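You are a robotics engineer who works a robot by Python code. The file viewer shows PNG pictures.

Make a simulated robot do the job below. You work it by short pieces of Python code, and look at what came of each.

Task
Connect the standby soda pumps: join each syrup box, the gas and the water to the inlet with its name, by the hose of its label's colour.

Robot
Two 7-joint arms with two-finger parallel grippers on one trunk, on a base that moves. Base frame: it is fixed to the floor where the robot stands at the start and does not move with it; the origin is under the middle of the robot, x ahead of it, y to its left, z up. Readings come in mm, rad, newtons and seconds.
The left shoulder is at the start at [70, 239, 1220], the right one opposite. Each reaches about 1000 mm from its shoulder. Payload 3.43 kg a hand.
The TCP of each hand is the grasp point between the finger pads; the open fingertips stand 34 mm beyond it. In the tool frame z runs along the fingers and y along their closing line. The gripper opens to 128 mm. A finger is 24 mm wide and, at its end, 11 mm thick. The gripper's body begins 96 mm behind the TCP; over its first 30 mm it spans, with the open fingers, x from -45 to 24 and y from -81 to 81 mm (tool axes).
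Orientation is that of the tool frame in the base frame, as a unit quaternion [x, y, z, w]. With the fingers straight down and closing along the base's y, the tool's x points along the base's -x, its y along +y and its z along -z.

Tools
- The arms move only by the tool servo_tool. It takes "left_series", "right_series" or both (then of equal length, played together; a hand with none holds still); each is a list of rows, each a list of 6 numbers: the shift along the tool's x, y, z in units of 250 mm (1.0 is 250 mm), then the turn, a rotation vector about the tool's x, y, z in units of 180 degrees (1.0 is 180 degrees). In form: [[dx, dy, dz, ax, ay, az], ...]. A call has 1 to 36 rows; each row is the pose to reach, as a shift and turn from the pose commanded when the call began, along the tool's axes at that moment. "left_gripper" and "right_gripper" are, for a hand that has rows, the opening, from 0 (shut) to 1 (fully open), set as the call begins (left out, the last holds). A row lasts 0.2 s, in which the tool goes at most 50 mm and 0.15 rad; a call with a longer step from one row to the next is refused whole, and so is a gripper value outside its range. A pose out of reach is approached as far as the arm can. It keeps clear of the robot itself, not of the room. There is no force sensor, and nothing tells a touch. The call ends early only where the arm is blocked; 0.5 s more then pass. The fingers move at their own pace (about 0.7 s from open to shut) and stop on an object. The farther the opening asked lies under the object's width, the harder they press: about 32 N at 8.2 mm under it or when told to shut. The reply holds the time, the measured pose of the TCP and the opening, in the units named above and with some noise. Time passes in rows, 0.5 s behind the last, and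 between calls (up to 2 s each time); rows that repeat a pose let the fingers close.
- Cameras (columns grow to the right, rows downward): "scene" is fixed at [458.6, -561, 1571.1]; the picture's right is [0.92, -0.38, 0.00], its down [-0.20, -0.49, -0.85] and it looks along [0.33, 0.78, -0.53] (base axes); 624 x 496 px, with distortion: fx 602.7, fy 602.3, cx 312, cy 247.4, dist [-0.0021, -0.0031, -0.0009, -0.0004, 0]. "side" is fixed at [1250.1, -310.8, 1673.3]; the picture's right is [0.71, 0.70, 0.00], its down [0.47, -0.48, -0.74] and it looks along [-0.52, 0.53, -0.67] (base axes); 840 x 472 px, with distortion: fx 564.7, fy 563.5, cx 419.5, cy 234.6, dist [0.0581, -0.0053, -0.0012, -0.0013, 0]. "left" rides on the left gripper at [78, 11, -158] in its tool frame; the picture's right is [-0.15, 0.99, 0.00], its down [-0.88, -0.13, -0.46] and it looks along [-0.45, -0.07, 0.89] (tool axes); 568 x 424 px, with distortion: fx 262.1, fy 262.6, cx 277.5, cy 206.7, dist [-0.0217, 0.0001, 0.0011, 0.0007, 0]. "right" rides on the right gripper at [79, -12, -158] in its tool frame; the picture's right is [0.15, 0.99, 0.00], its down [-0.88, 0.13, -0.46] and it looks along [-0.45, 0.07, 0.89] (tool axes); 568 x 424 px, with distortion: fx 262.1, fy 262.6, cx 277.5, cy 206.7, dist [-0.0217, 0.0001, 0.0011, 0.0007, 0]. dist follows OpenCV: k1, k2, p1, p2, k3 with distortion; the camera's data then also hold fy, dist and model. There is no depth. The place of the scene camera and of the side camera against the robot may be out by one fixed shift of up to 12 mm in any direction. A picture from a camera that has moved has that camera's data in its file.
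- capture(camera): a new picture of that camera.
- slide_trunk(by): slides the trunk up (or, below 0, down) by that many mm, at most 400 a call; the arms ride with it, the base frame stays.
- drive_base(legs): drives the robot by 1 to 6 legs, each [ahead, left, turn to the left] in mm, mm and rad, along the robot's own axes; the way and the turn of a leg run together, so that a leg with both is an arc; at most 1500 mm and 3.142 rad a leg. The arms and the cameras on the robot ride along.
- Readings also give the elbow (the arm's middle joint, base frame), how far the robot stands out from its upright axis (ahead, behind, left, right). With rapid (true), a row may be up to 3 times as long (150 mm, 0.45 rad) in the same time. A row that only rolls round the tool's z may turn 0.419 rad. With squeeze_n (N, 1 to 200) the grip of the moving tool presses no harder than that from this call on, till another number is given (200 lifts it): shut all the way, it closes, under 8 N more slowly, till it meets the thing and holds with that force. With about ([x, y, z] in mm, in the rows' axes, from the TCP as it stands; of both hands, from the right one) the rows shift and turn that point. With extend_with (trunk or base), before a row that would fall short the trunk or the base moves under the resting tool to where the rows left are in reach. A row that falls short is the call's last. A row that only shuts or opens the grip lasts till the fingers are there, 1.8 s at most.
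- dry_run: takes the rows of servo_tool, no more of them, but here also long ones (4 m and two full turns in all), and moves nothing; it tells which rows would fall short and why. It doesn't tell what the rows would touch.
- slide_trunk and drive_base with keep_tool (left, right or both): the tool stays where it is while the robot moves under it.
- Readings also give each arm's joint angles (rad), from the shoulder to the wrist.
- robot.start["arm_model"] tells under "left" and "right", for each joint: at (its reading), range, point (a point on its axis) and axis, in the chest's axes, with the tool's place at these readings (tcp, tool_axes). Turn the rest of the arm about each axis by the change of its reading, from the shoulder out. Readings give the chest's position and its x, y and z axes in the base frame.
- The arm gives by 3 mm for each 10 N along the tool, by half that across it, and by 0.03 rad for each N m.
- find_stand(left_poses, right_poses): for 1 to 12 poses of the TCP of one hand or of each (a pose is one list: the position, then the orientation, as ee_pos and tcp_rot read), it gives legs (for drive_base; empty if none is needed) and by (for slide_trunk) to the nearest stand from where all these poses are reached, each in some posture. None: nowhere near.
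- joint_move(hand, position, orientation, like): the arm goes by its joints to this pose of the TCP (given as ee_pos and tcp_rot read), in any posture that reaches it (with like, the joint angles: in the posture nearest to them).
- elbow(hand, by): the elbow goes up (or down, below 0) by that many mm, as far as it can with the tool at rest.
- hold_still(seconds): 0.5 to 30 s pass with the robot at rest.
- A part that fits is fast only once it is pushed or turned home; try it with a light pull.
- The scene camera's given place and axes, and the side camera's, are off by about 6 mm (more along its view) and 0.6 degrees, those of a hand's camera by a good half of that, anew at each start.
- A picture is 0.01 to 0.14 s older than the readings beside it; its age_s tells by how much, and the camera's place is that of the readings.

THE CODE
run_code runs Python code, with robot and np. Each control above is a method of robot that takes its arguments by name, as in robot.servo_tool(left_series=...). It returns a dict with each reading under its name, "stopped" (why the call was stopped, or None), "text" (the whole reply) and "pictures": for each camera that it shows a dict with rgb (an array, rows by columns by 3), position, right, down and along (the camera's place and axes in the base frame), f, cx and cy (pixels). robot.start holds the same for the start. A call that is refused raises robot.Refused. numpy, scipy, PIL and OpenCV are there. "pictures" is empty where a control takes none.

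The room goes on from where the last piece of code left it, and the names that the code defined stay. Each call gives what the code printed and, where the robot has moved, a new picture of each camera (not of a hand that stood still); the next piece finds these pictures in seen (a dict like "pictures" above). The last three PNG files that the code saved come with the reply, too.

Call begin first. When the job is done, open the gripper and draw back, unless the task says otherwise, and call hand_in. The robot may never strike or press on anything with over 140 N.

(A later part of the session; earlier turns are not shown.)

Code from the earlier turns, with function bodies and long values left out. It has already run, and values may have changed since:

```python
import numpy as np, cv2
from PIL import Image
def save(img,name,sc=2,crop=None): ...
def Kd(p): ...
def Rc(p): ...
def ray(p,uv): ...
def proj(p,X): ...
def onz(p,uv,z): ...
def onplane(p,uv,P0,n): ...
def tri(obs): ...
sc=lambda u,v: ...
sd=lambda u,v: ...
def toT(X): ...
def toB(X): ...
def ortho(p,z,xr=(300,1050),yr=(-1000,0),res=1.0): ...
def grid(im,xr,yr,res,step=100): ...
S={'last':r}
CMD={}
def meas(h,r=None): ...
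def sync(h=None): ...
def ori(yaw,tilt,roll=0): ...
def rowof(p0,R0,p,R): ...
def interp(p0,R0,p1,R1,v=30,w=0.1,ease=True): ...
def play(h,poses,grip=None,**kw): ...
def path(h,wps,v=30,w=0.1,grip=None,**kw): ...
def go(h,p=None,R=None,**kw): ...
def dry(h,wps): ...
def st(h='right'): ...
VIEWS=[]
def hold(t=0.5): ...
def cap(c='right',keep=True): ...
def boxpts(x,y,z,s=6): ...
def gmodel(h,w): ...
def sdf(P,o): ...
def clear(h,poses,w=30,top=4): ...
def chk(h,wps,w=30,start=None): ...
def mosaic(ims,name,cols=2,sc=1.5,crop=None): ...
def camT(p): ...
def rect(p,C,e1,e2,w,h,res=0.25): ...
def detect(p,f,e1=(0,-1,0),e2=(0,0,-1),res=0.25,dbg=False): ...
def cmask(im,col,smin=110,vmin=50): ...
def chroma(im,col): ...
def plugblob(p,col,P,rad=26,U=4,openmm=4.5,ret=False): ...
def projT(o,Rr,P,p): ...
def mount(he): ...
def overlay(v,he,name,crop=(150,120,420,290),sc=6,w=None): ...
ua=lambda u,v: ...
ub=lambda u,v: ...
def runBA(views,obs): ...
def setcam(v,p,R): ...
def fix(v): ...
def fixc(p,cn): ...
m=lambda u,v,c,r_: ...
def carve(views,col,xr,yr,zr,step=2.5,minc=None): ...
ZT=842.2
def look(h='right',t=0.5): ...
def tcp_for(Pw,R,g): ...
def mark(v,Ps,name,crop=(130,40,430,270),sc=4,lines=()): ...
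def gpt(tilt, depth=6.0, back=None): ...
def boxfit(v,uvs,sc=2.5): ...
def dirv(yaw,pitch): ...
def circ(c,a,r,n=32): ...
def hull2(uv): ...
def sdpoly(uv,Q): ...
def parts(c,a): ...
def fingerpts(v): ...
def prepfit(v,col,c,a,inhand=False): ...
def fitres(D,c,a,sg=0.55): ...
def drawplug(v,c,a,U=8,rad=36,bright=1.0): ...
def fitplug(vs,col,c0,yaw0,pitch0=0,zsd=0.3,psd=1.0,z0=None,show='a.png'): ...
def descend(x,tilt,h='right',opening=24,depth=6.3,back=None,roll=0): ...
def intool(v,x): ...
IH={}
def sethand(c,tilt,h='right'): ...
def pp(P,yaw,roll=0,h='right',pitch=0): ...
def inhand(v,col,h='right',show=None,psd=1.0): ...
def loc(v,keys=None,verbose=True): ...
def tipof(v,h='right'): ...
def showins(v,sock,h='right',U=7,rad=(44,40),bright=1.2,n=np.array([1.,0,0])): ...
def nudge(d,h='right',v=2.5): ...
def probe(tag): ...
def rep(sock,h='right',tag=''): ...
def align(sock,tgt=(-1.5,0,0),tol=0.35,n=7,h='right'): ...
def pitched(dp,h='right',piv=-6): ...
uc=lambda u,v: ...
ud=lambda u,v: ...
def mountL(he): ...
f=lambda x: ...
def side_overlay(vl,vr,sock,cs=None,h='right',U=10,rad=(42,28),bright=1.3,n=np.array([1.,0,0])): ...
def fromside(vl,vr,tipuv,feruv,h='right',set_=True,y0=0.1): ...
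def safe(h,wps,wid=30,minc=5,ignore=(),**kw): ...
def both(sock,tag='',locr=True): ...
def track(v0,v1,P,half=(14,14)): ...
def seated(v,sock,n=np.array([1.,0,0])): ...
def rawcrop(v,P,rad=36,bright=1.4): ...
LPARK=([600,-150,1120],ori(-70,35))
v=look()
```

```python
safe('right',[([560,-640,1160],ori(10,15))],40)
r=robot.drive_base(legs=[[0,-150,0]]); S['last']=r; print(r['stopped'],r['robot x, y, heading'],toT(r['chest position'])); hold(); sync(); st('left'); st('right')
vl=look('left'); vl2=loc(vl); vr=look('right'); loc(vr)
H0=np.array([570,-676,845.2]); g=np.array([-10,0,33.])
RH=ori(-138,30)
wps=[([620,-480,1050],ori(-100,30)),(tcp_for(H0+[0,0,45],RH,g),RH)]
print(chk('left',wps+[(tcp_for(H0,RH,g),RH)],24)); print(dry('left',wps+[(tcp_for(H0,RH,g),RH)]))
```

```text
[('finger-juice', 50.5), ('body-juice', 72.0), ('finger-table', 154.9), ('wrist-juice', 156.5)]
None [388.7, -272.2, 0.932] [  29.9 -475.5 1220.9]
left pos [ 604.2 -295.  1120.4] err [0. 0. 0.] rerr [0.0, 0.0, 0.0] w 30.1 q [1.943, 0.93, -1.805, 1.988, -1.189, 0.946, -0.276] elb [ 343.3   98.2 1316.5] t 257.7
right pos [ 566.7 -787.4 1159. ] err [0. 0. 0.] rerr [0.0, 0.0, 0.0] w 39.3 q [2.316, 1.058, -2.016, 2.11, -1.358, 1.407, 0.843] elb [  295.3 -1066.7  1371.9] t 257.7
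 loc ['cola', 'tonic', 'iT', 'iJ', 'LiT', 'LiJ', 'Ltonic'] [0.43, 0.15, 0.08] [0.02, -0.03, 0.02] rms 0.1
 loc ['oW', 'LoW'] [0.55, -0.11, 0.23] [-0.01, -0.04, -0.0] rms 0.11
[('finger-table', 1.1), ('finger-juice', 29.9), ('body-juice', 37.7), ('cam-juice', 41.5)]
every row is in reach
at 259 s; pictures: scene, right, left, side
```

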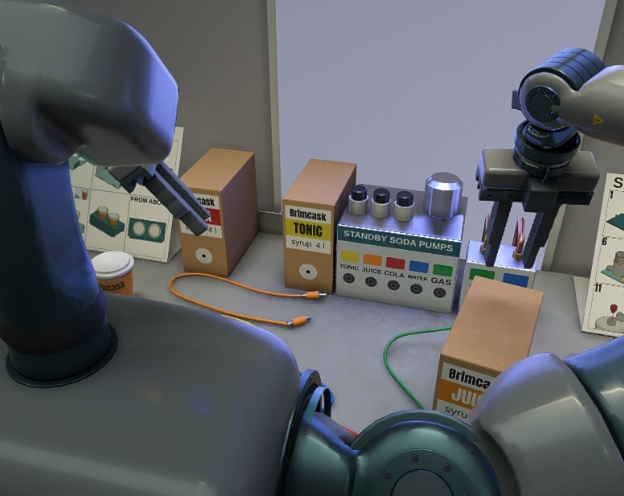

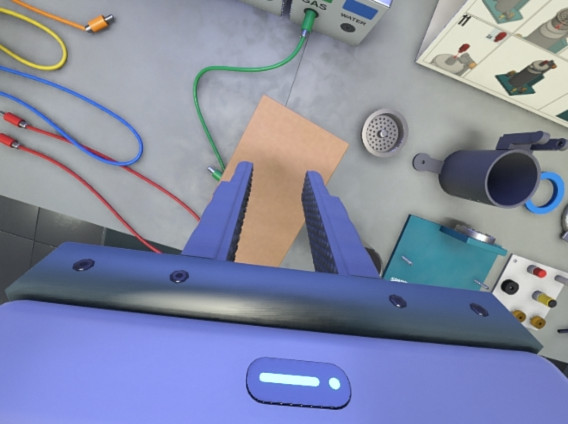

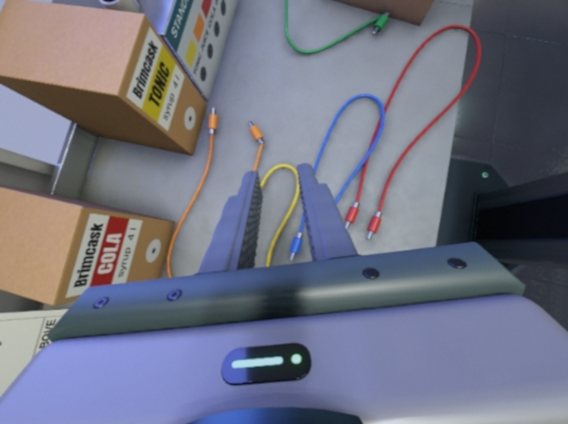

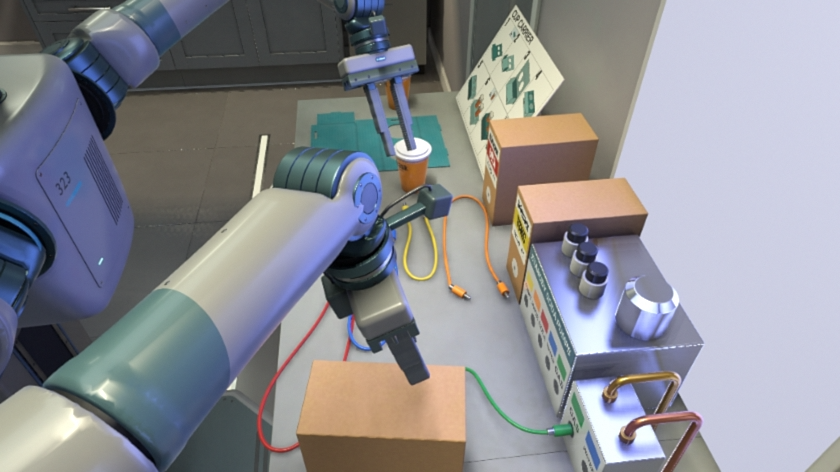

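```python
from scipy.spatial import cKDTree
def cloud(h,pose,w): return np.vstack(list(gmodel(h,w).values()))@pose[1].T+np.array(pose[0],float)
def mutual(pl,pr,wl=20,wr=26): return round(float(cKDTree(cloud('left',pl,wl)).query(cloud('right',pr,wr))[0].min()),1)
safe('right',[([590,-840,1180],ori(10,15))],40)
print(mutual(wps[-1],CMD['right']))
safe('left',wps,24,grip=24/128); vl=look('left'); st('left')
mark(vl,[H0],'a.png',(150,60,410,280),4,lines=[[H0+dirv(222,0)*t for t in(-40,40)]]);
```

```text
[('finger-juice', 80.2), ('finger-canister', 185.2), ('body-juice', 197.4), ('finger-sign2', 220.6)]
128.2
[('finger-juice', 29.9), ('body-juice', 37.7), ('finger-table', 46.1), ('cam-juice', 69.0)]
left pos [ 575.5 -672.4  923.2] err [-0.3 -1.7 -0.6] rerr [-0.13, -0.11, 0.04] w 24.0 q [1.489, -0.082, -1.703, 1.159, -1.087, 1.248, -1.311] elb [ 513.3 -290.1 1182.2] t 265.8
at 266 s; pictures: scene, right, left, side, a.png
```

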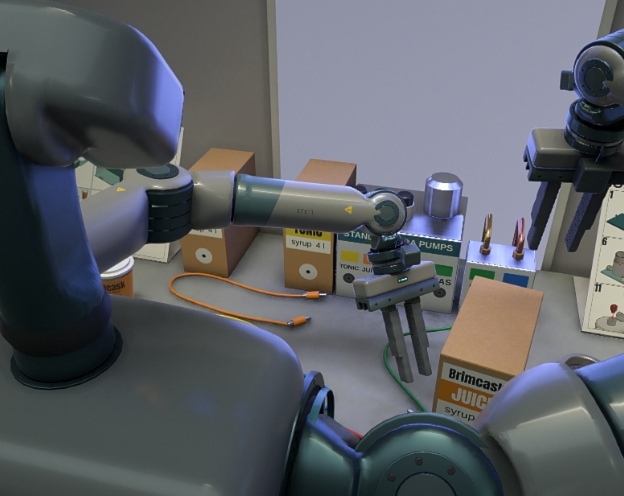

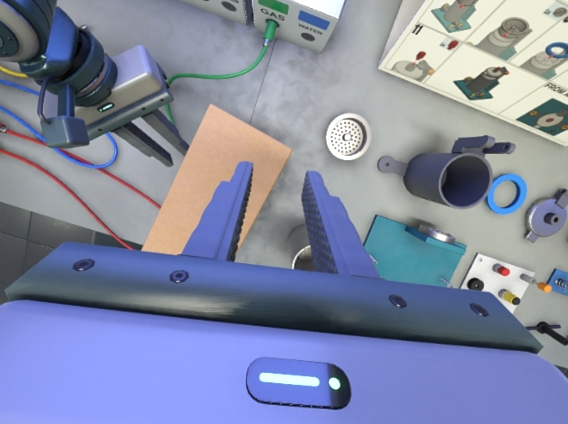

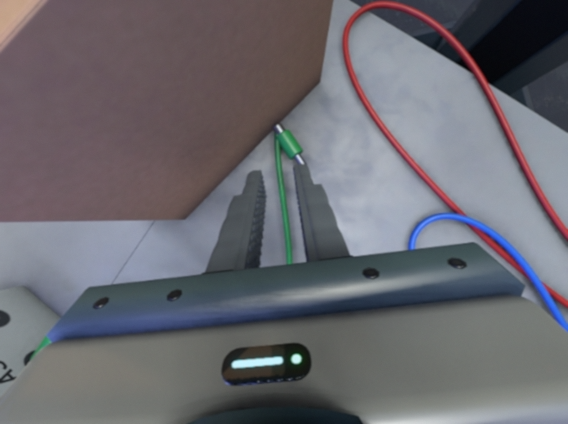

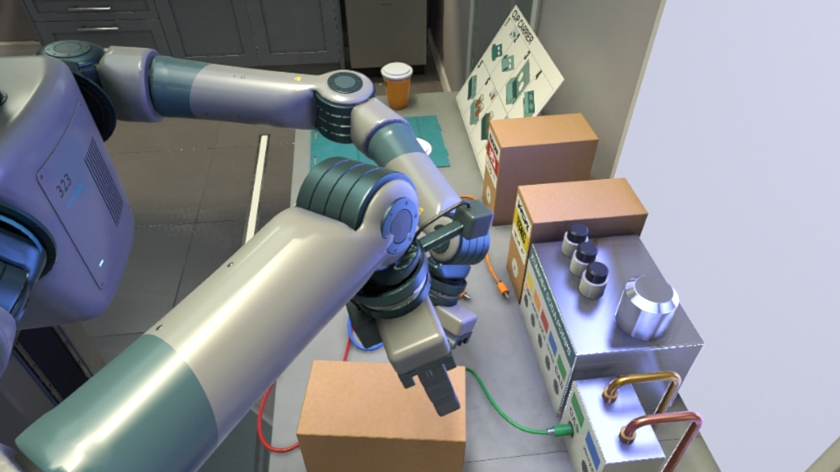

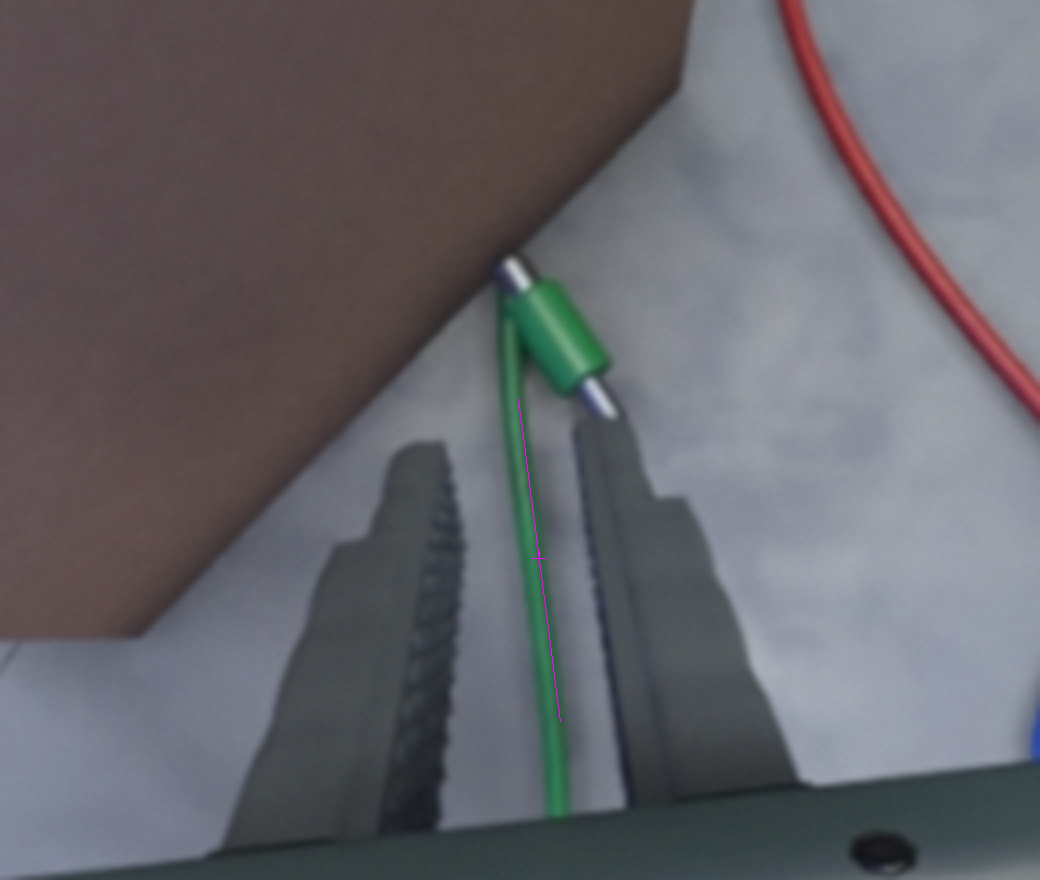

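```python
RH=ori(-139,26); H0=np.array([571.3,-677.5,842.2]); gc=np.array([-12,0,34.])
e=vl['tool'][0]-CMD['left'][0]; print(e)
safe('left',[(tcp_for(H0+[0,0,12],RH,gc)-e*[1,1,0.5],RH),(tcp_for(H0,RH,gc)-e*[1,1,0.5],RH)],24,ignore=('finger-table',),v=8); v1=look('left'); st('left')
play('left',[CMD['left']]*4,grip=0); v2=look('left'); st('left')
mosaic([v1['rgb'],v2['rgb']],'a.png',2,3,(150,60,410,280))
```

```text
[-1.4 -1.3  0.7]
[('finger-table', -0.3), ('body-juice', 28.4), ('finger-juice', 28.6), ('cam-juice', 28.7)]
left pos [ 575.6 -675.1  879.1] err [-0.1 -1.7  1.4] rerr [-0.15, -0.11, 0.09] w 24.0 q [1.466, -0.12, -1.785, 1.133, -1.133, 1.196, -1.326] elb [ 509.2 -306.3 1170.4] t 268.7
left pos [ 576.  -674.8  878.9] err [ 0.2 -1.4  1.2] rerr [-0.14, -0.0, 0.07] w 4.9 q [1.464, -0.12, -1.784, 1.129, -1.133, 1.197, -1.328] elb [ 509.2 -306.3 1170.4] t 270.4
at 270 s; pictures: scene, left, side, a.png
```

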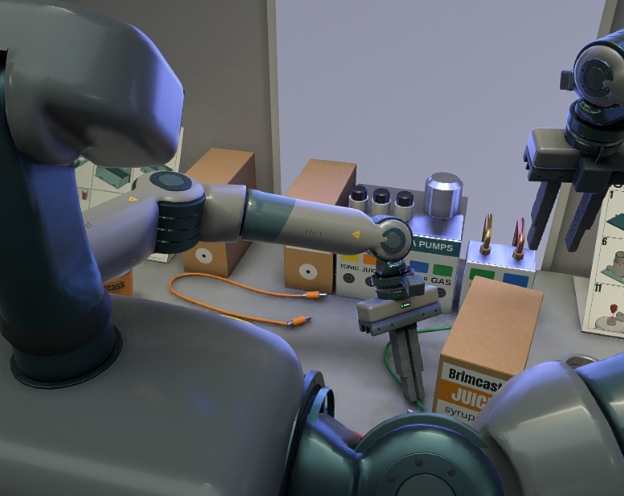

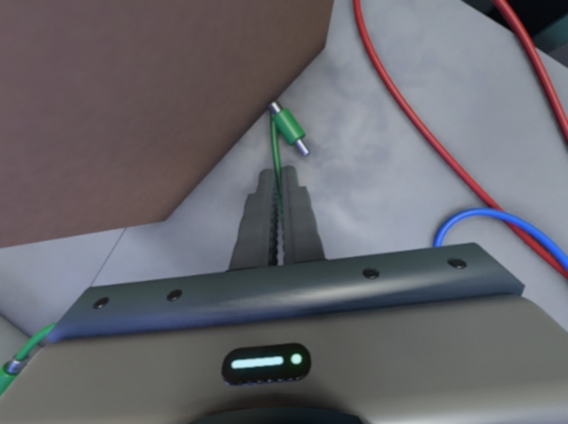

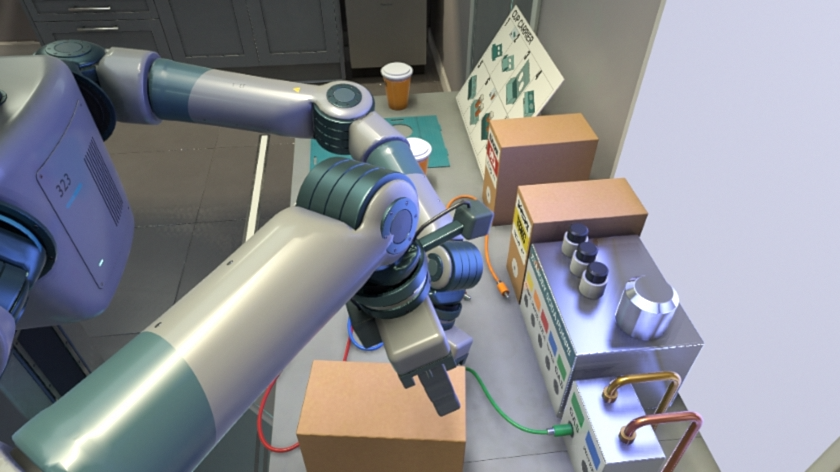

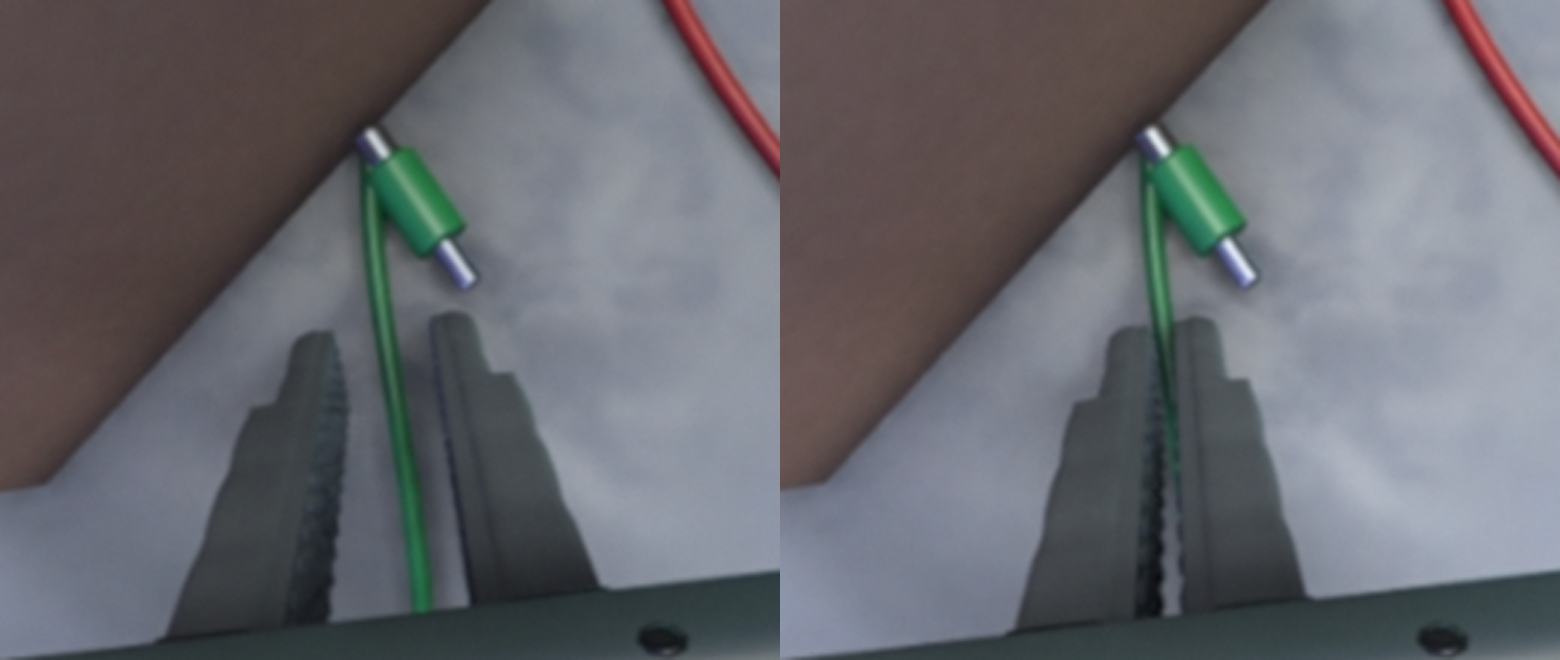

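```python
def hp(P,yaw,tilt=26): R=ori(yaw,tilt); return (tcp_for(P,R,gc),R)
safe('left',[hp([585,-655,870],-135),hp([640,-570,925],-105)],6,ignore=('finger-table',),v=12); hold(1.5); vl=look('left'); st('left')
c1=fixc(cap('scene',False),'scene')
save(vl['rgb'],'a.png',3,(130,20,430,280)); save(c1['rgb'],'b.png',4,(300,240,500,440))
```

```text
[('finger-table', 9.0), ('body-juice', 37.9), ('cam-juice', 39.2), ('finger-juice', 41.8)]
left pos [ 640.7 -569.6  960.8] err [-0.4 -3.6 -0. ] rerr [0.16, 0.25, -0.21] w 4.9 q [1.634, 0.192, -1.796, 1.436, -1.169, 1.018, -0.756] elb [ 511.5 -171.6 1243.6] t 277.2
at 277 s; pictures: scene, left, side, a.png, b.png
```

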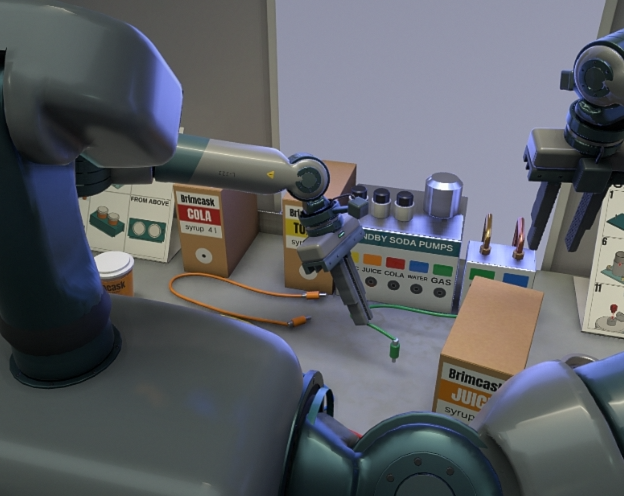

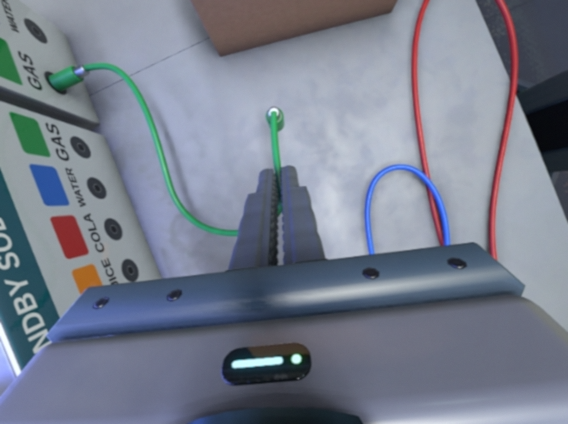

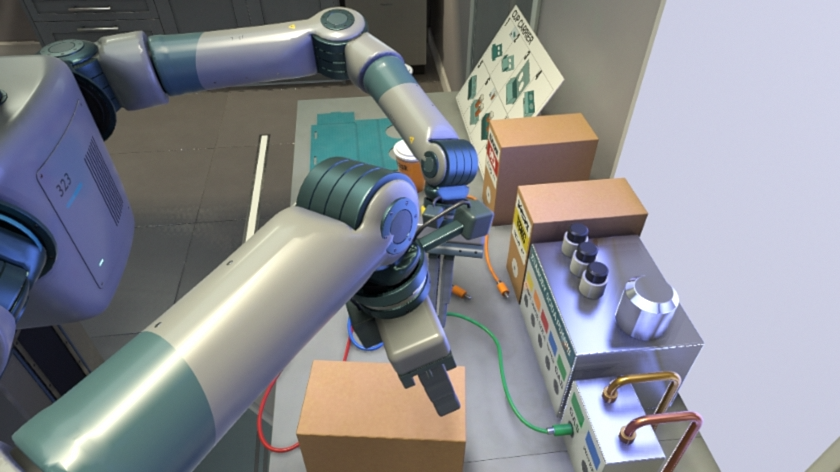

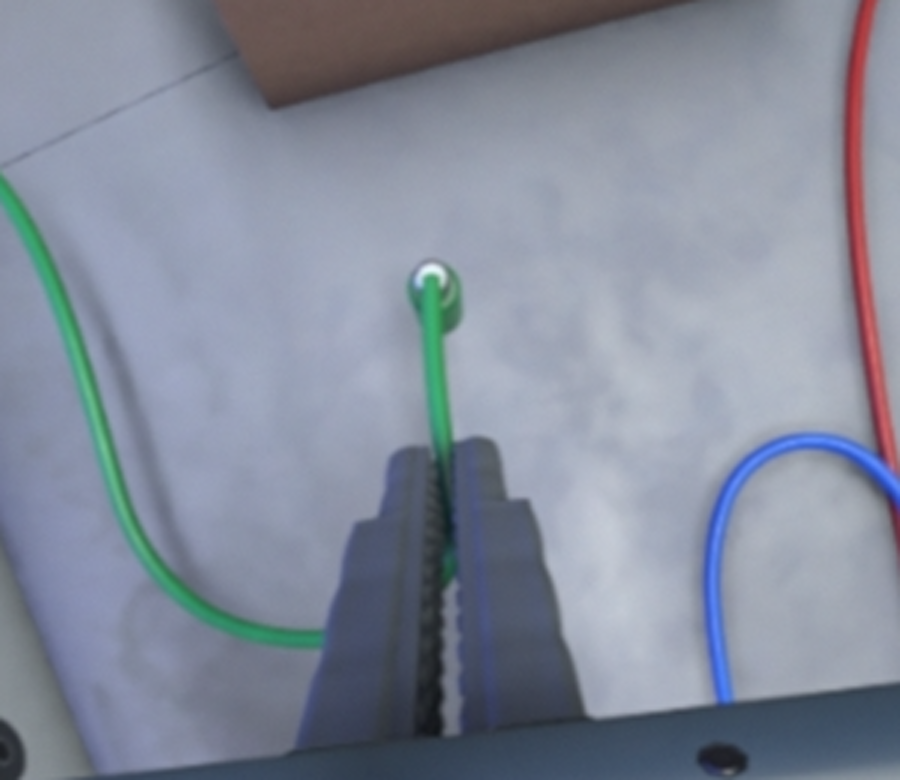

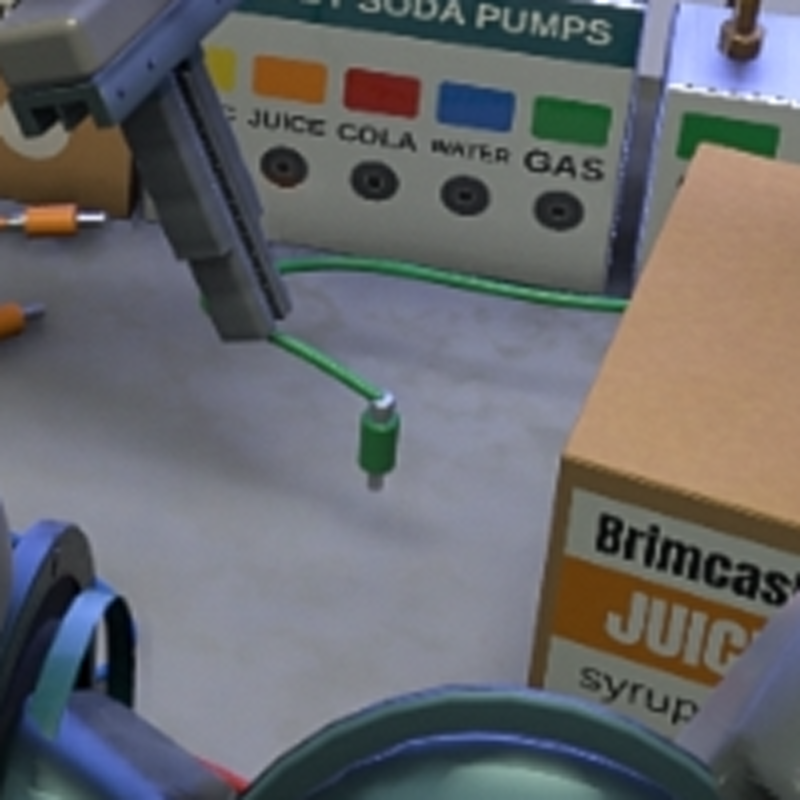

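```python
J,e_=tri([(vl,((431.5)/3-.5+130,(277.5)/3-.5+20)),(c1,(383.5/4-.5+300,401.5/4-.5+240))]); J=toT(J); print(J,e_)
Hc=vl['tool'][0]+vl['tool'][1]@gc; off=Hc-J; print(Hc,off)
T=np.array([662,-632,842.]); d=dirv(-5,0)
Rl=CMD['left'][1]; eb=vl['tool'][0]-CMD['left'][0]
Js=[T+[0,0,58]]+[T+[0,0,1]-d*52*np.sin(t)+[0,0,49*np.cos(t)] for t in np.radians([10,25,40,55,70,82])]
Js.append(Js[-1]-d*8-[0,0,3])
wp=[(tcp_for(j+off,Rl,gc)-eb,Rl) for j in Js]
print([ (j+off).round(0).tolist() for j in Js])
safe('left',wp,6,minc=3,v=10); vl=look('left',1.0); st('left')
c1=fixc(cap('scene',False),'scene')
save(vl['rgb'],'a.png',3,(130,20,430,280)); save(c1['rgb'],'b.png',4,(300,240,500,440))
```

```text
[ 619.  -641.1  914.5] [0.9 0.9]
[ 639.4 -572.3  925.2] [20.4 68.8 10.7]
[[682.0, -563.0, 911.0], [673.0, -562.0, 902.0], [660.0, -561.0, 898.0], [649.0, -560.0, 891.0], [640.0, -559.0, 882.0], [634.0, -559.0, 870.0], [631.0, -559.0, 861.0], [623.0, -558.0, 858.0]]
[('finger-table', 15.1), ('body-tonic', 26.6), ('body-pump', 29.6), ('body-pumptop', 72.8)]
left pos [ 625.3 -553.2  893.4] err [ 0.6 -1.7  0.3] rerr [0.16, 0.25, -0.21] w 4.9 q [1.552, 0.222, -1.857, 1.485, -1.251, 0.922, -0.745] elb [ 511.4 -159.7 1204.5] t 282.9
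at 283 s; pictures: scene, left, side, a.png, b.png
```

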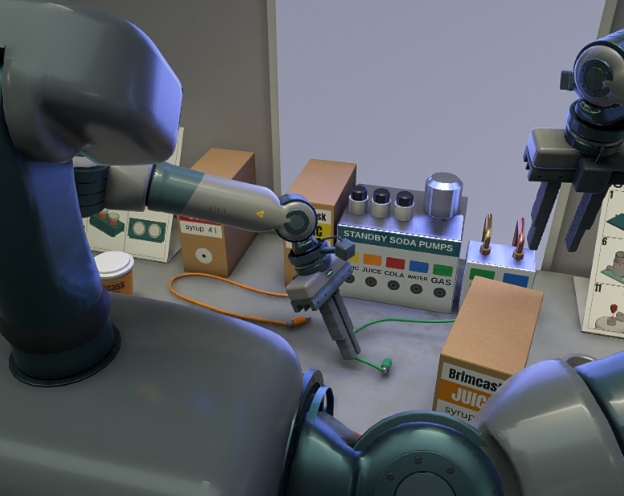

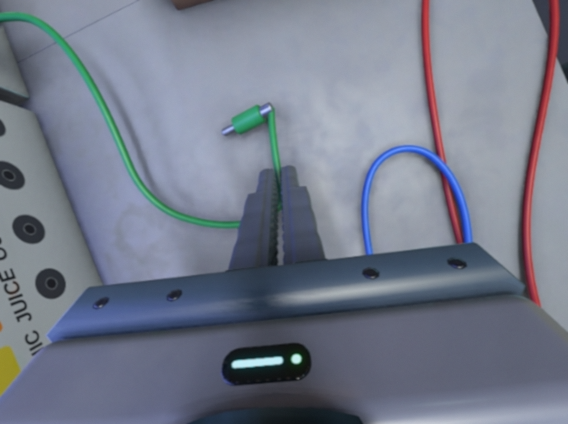

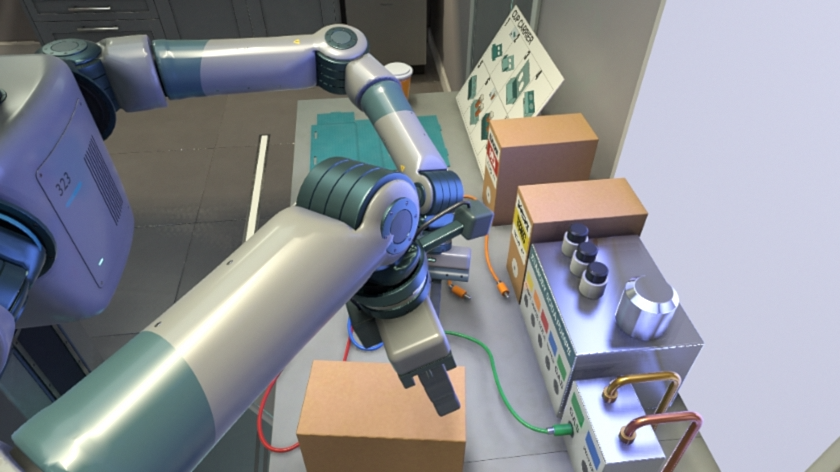

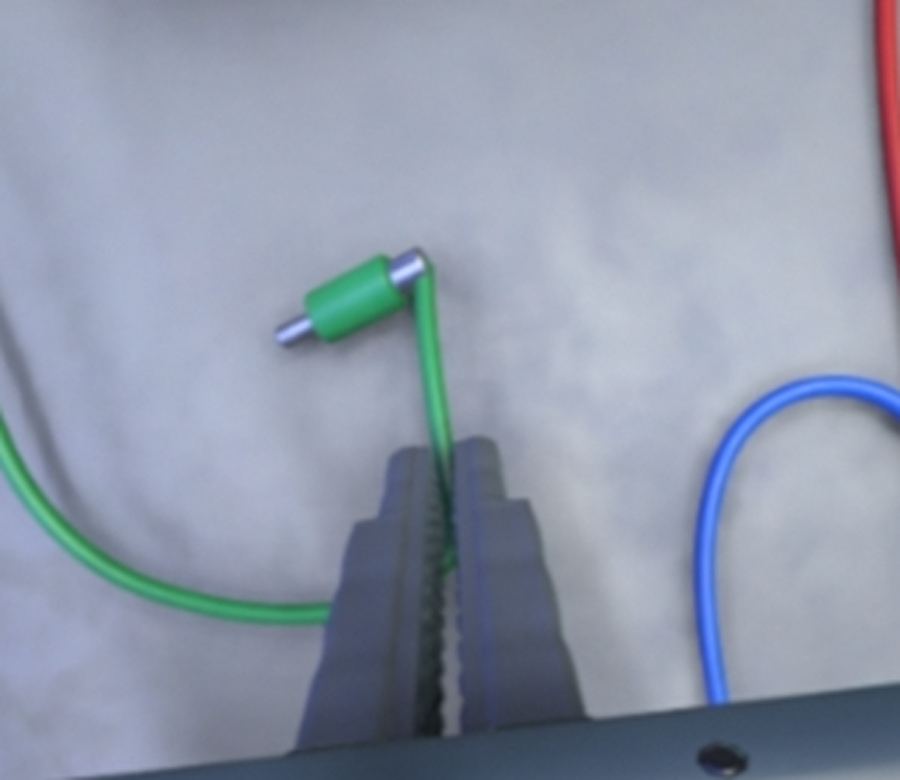

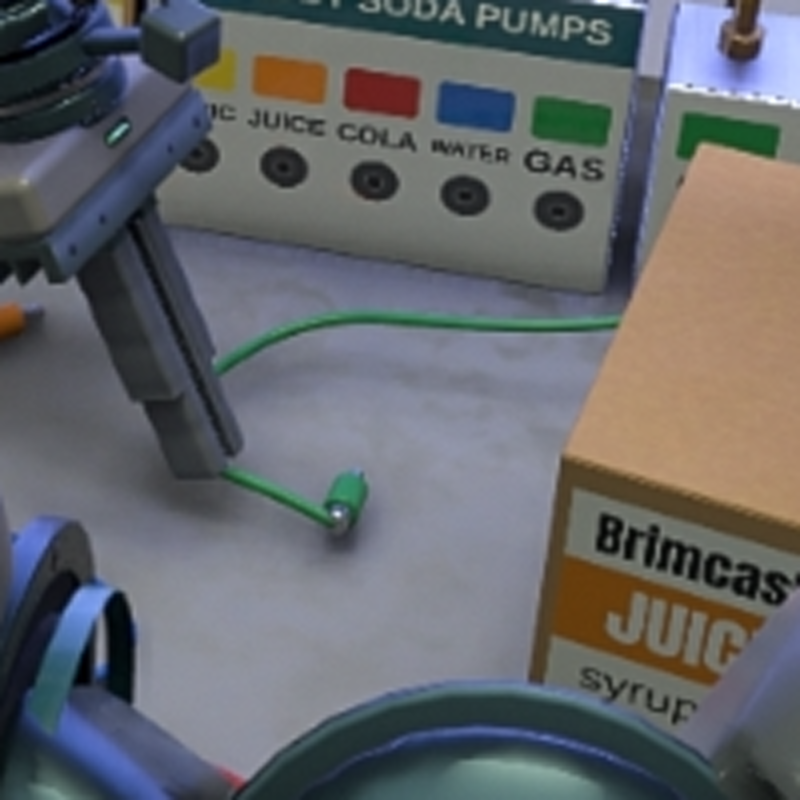

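```python
c0=toT(onz(vl,(355/3+130,298/3+20),849.5)); x=fitplug([vl],'green',c0,3,psd=5,show=None)
for tilt in(22,26):
    g,ax=gpt(tilt,6.3); R=ori(x[3],tilt); pg=tcp_for(x[:3],R,g)
    for dz in(0,30,60,100,150,200):
        print(tilt,dz,mutual(CMD['left'],(pg+[0,0,dz],R),6),clear('right',[(pg+[0,0,dz],R)],26,2))
Hc=vl['tool'][0]+vl['tool'][1]@gc
for t in(33,40,45): 
    pl=hp(Hc,-105,t); print(t,[mutual(pl,(pg+[0,0,dz],R),6) for dz in(0,30,60,100)],clear('left',[pl],6,2))
```

```text
plug [ 624.1 -627.3  849.7    2.2   -1.7] rms 0.158
22 0 4.7 [('finger-table', 1.2), ('body-juice', 15.6)]
22 30 4.4 [('body-juice', 15.6), ('finger-table', 31.2)]
22 60 1.0 [('body-juice', 15.6), ('finger-table', 61.2)]
22 100 2.3 [('body-juice', 18.6), ('finger-juice', 67.9)]
22 150 5.8 [('body-juice', 57.5), ('finger-juice', 74.4)]
22 200 15.1 [('finger-juice', 85.0), ('body-juice', 106.1)]
26 0 2.9 [('finger-table', 1.2), ('body-juice', 13.8)]
26 30 6.2 [('body-juice', 13.8), ('finger-table', 31.2)]
26 60 4.1 [('body-juice', 13.8), ('finger-table', 61.2)]
26 100 3.2 [('body-juice', 16.6), ('finger-juice', 66.0)]
26 150 7.2 [('body-juice', 51.5), ('finger-juice', 72.7)]
26 200 16.0 [('finger-juice', 84.4), ('body-juice', 100.1)]
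33 [22.5, 24.6, 12.8, 4.0] [('finger-table', 16.5), ('body-tonic', 82.9)]
40 [22.8, 26.1, 33.5, 24.5] [('finger-table', 16.5), ('body-tonic', 79.5)]
45 [23.4, 27.1, 41.8, 43.2] [('finger-table', 16.5), ('body-tonic', 77.0)]
at 283 s; pictures: none, as the robot has not moved
```

```python
Hcmd=CMD['left'][0]+CMD['left'][1]@gc
safe('left',[hp(Hcmd+[-6,12,843.3-Hc[2]],-105,41)],6,ignore=('finger-table',),v=4,w=0.05); vl=look('left',1.0); st('left')
c1=fixc(cap('scene',False),'scene')
save(vl['rgb'],'a.png',4,(170,60,370,240))
```

```text
[('finger-table', -0.3), ('body-table', 76.2), ('body-tonic', 84.1), ('body-pump', 87.3)]
left pos [ 621.1 -533.1  876.4] err [ 0.1 -2.3  0.9] rerr [0.21, -0.0, -0.12] w 4.9 q [1.382, 0.363, -1.724, 1.491, -1.14, 0.85, -0.991] elb [ 488.2 -102.2 1140.1] t 286.3
at 286 s; pictures: scene, left, side, a.png
```

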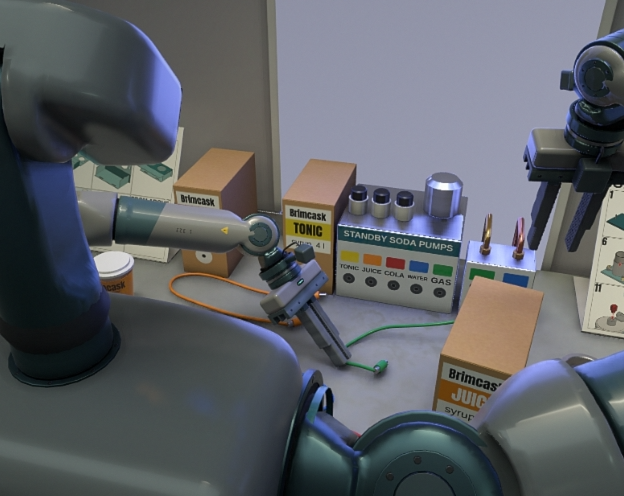

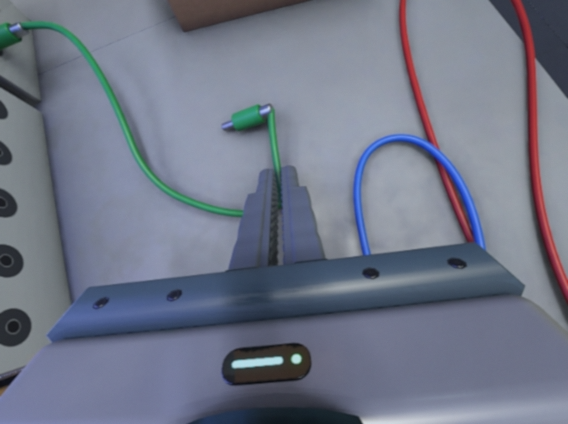

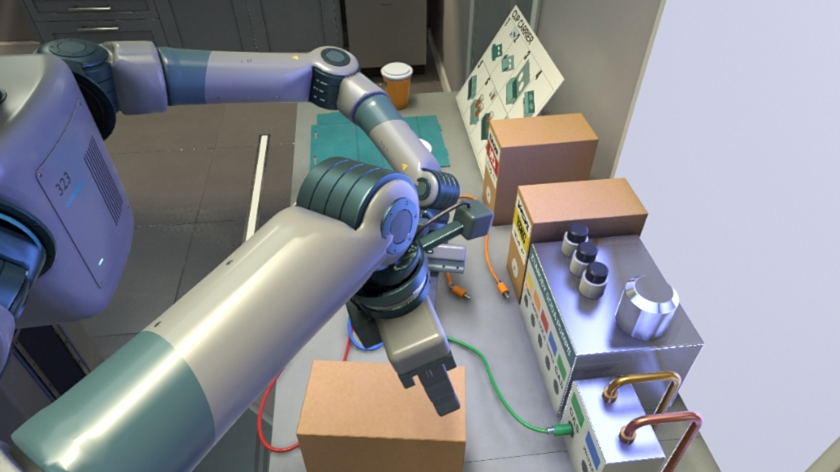

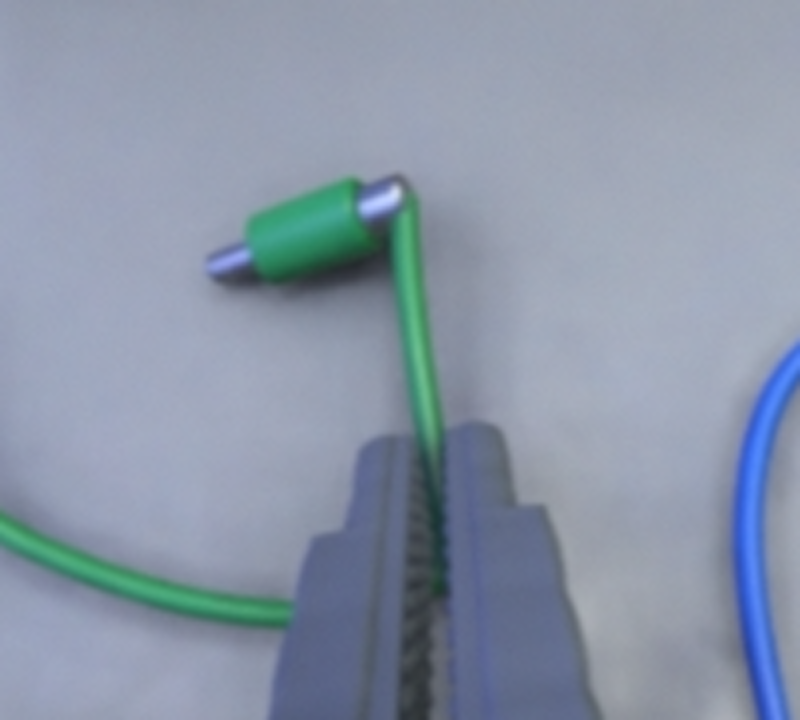

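```python
c0=toT(onz(vl,(314/4+170,230/4+60),850)); x=fitplug([vl],'green',c0,0,psd=5,show=None)
g,ax=gpt(22,6.3); R=ori(x[3],22); pg=tcp_for(x[:3],R,g)
wps=[([640,-680,1130],ori(5,20)),(pg+[0,-15,150],R),(pg+[-12,0,35],R)]
print([mutual(CMD['left'],w_,6,30) for w_ in wps],mutual(CMD['left'],(pg,R),6,26))
safe('right',wps,30,grip=30/128); vr=look(); vl=fix(cap('left')); st()
x=fitplug([vr,vl],'green',x[:3],x[3],psd=10,zsd=3)
```

```text
plug [ 619.  -617.4  849.6   -4.2   -2.1] rms 0.148
[138.0, 72.8, 33.8] 29.3
[('body-juice', 27.1), ('finger-table', 36.1), ('finger-juice', 57.4), ('wrist-juice', 72.9)]
right pos [ 592.5 -615.8  914. ] err [ 0.3  0.5 -0.3] rerr [0.13, 0.1, 0.39] w 29.6 q [1.815, 0.56, -2.162, 2.182, -2.086, 1.154, 1.866] elb [ 478.7 -906.9 1297.2] t 291.9
plug [ 618.1 -617.8  849.4  -16.4  -15.9] rms 0.202
at 292 s; pictures: scene, right, side, a.png
```

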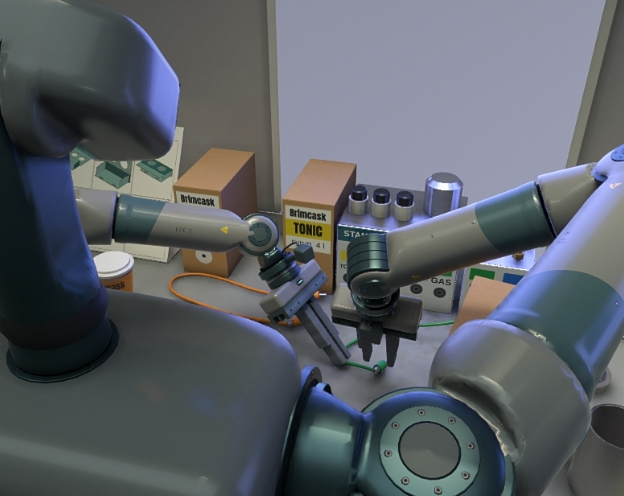

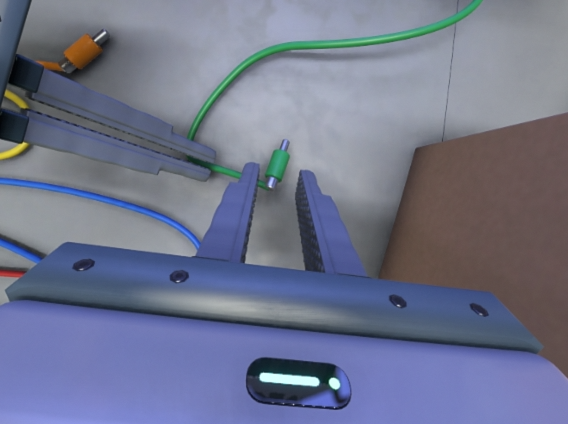

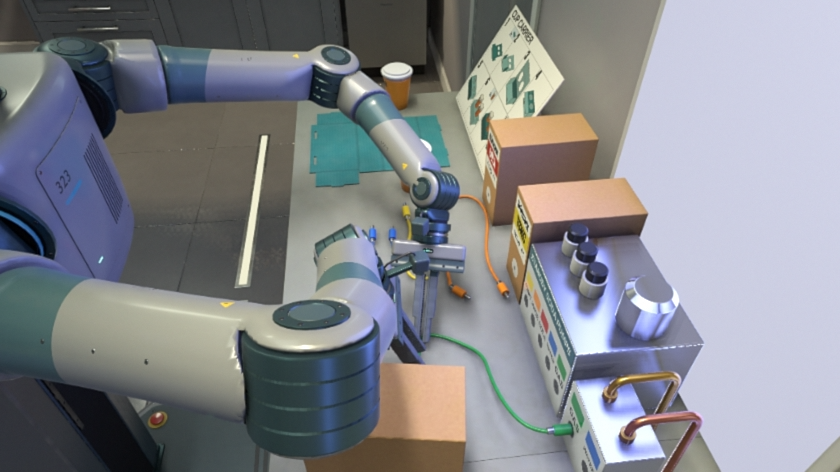

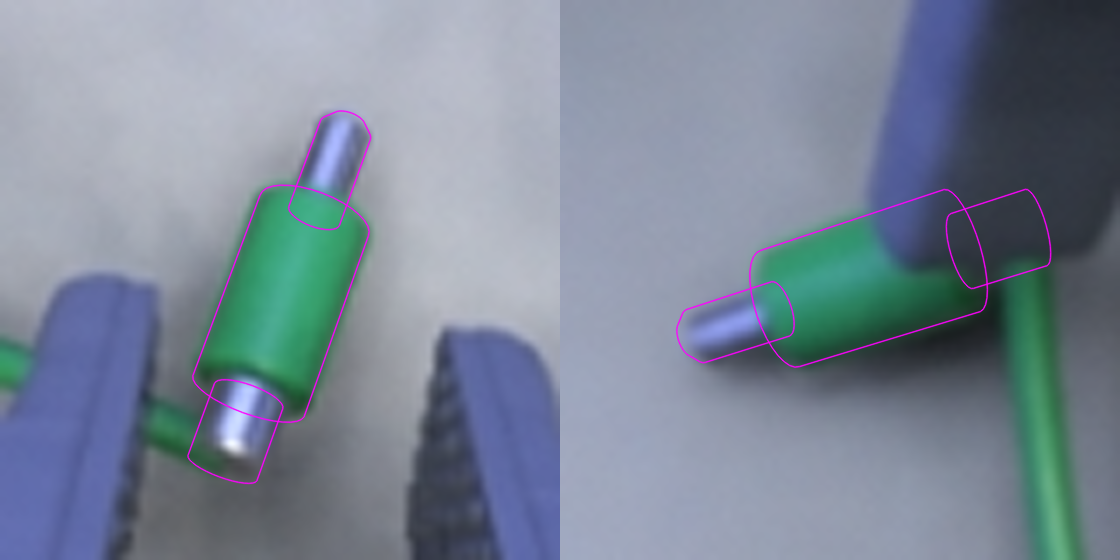

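```python
vl0=fix([q for q in VIEWS if q['cam']=='left'][-2])
x=fitplug([vr,vl0],'green',x[:3],x[3],pitch0=-12,psd=10,zsd=3)
def grasp_pose(x,tilt,clr=1.0,front=4.0,zt=ZT):
    # tilt = wanted in-hand angle; lowest finger corner 'clr' above the table; finger's front corner 'front' mm behind the shoulder
    R=ori(x[3],tilt+x[4]); a=np.radians(tilt); ax=np.array([np.cos(a),0,np.sin(a)]); up=np.array([np.sin(a),0,-np.cos(a)])
    back=24*np.cos(a)-(13-front)
    for depth in np.arange(13,0,-0.1):
        g=np.array([-12,0,34.])+up*depth+ax*back; p=x[:3]-R@g
        if min((p+R@np.array([s_,0,34.]))[2] for s_ in(-12,12))>=zt+clr: break
    return p,R,g,depth
pg,R,g,dep=grasp_pose(x,22); print(g,dep,mutual(CMD['left'],(pg,R),6,26),clear('right',[(pg,R)],24))
```

```text
plug [ 618.6 -617.9  848.7  -16.9  -20.7] rms 0.11
[ 4.3  0.  29. ] 10.800000000000008 25.3 [('finger-table', 1.1), ('body-juice', 42.9), ('wrist-juice', 79.0), ('finger-juice', 87.9)]
at 292 s; pictures: a.png
```

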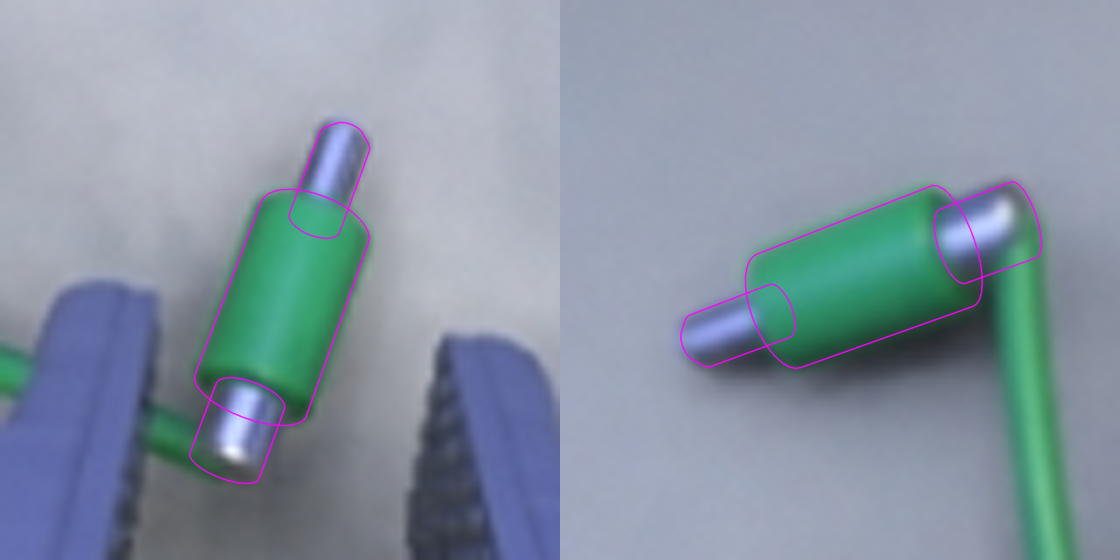

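```python
x=fitplug([vr],'green',[618.5,-618,852.5],-17,pitch0=-17,psd=1,zsd=0.2,z0=852.5,show=None)
pg,R,g,dep=grasp_pose(x,22,clr=2.5); print(g,dep)
e=vr['tool'][0]-CMD['right'][0]
print([mutual(CMD['left'],(pg+[0,0,dz],R),6,26) for dz in(0,20,35)])
safe('right',[(pg+[0,0,22]-e,R)],26,grip=26/128,v=10,w=0.07); vr=look(); e=vr['tool'][0]-CMD['right'][0]
x=fitplug([vr],'green',x[:3],x[3],pitch0=-17,psd=1,zsd=0.2,z0=852.5,show=None); pg,R,g,dep=grasp_pose(x,22,clr=2.5)
go('right',pg-e,R,v=5); v1=look(); x1=fitplug([v1],'green',x[:3],x[3],pitch0=-17,psd=1,zsd=0.2,z0=852.5,show=None); print(intool(v1,x1),g)
play('right',[CMD['right']]*4,grip=0); vr=look(); st(); vl=fix(cap('left'))
sethand(intool(v1,x1)[0]*[1,0,1],22)
Image.fromarray(side_overlay(vl,vr,None,U=7,rad=(60,40))).save('a.png')
mosaic([drawplug(v1,x1[:3],dirv(*x1[3:])),drawplug(vr,vr['tool'][0]+vr['tool'][1]@IH['right']['c'],vr['tool'][1]@IH['right']['a'])],'b.png',2,1)
```

```text
plug [ 618.  -617.7  852.4  -16.2  -17.3] rms 0.099
[ 4.9  0.  27.7] 12.200000000000003
[25.6, 25.7, 22.7]
[('finger-table', 23.7), ('body-juice', 36.3), ('wrist-juice', 76.4), ('finger-juice', 82.0)]
plug [ 618.7 -618.4  852.5  -15.9  -16.9] rms 0.084
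plug [ 616.9 -618.2  852.5  -16.1  -17.1] rms 0.097
(array([ 3.7,  0.6, 27.1]), array([0.9, 0. , 0.4])) [ 4.8  0.  27.7]
right pos [ 611.8 -615.7  879.9] err [-0.1 -0.1  1.6] rerr [0.02, -0.22, 0.18] w 14.4 q [1.754, 0.529, -2.121, 1.899, -1.67, 1.094, 1.677] elb [ 489.6 -895.6 1271.2] t 298.6
at 299 s; pictures: scene, right, side, a.png, b.png
```

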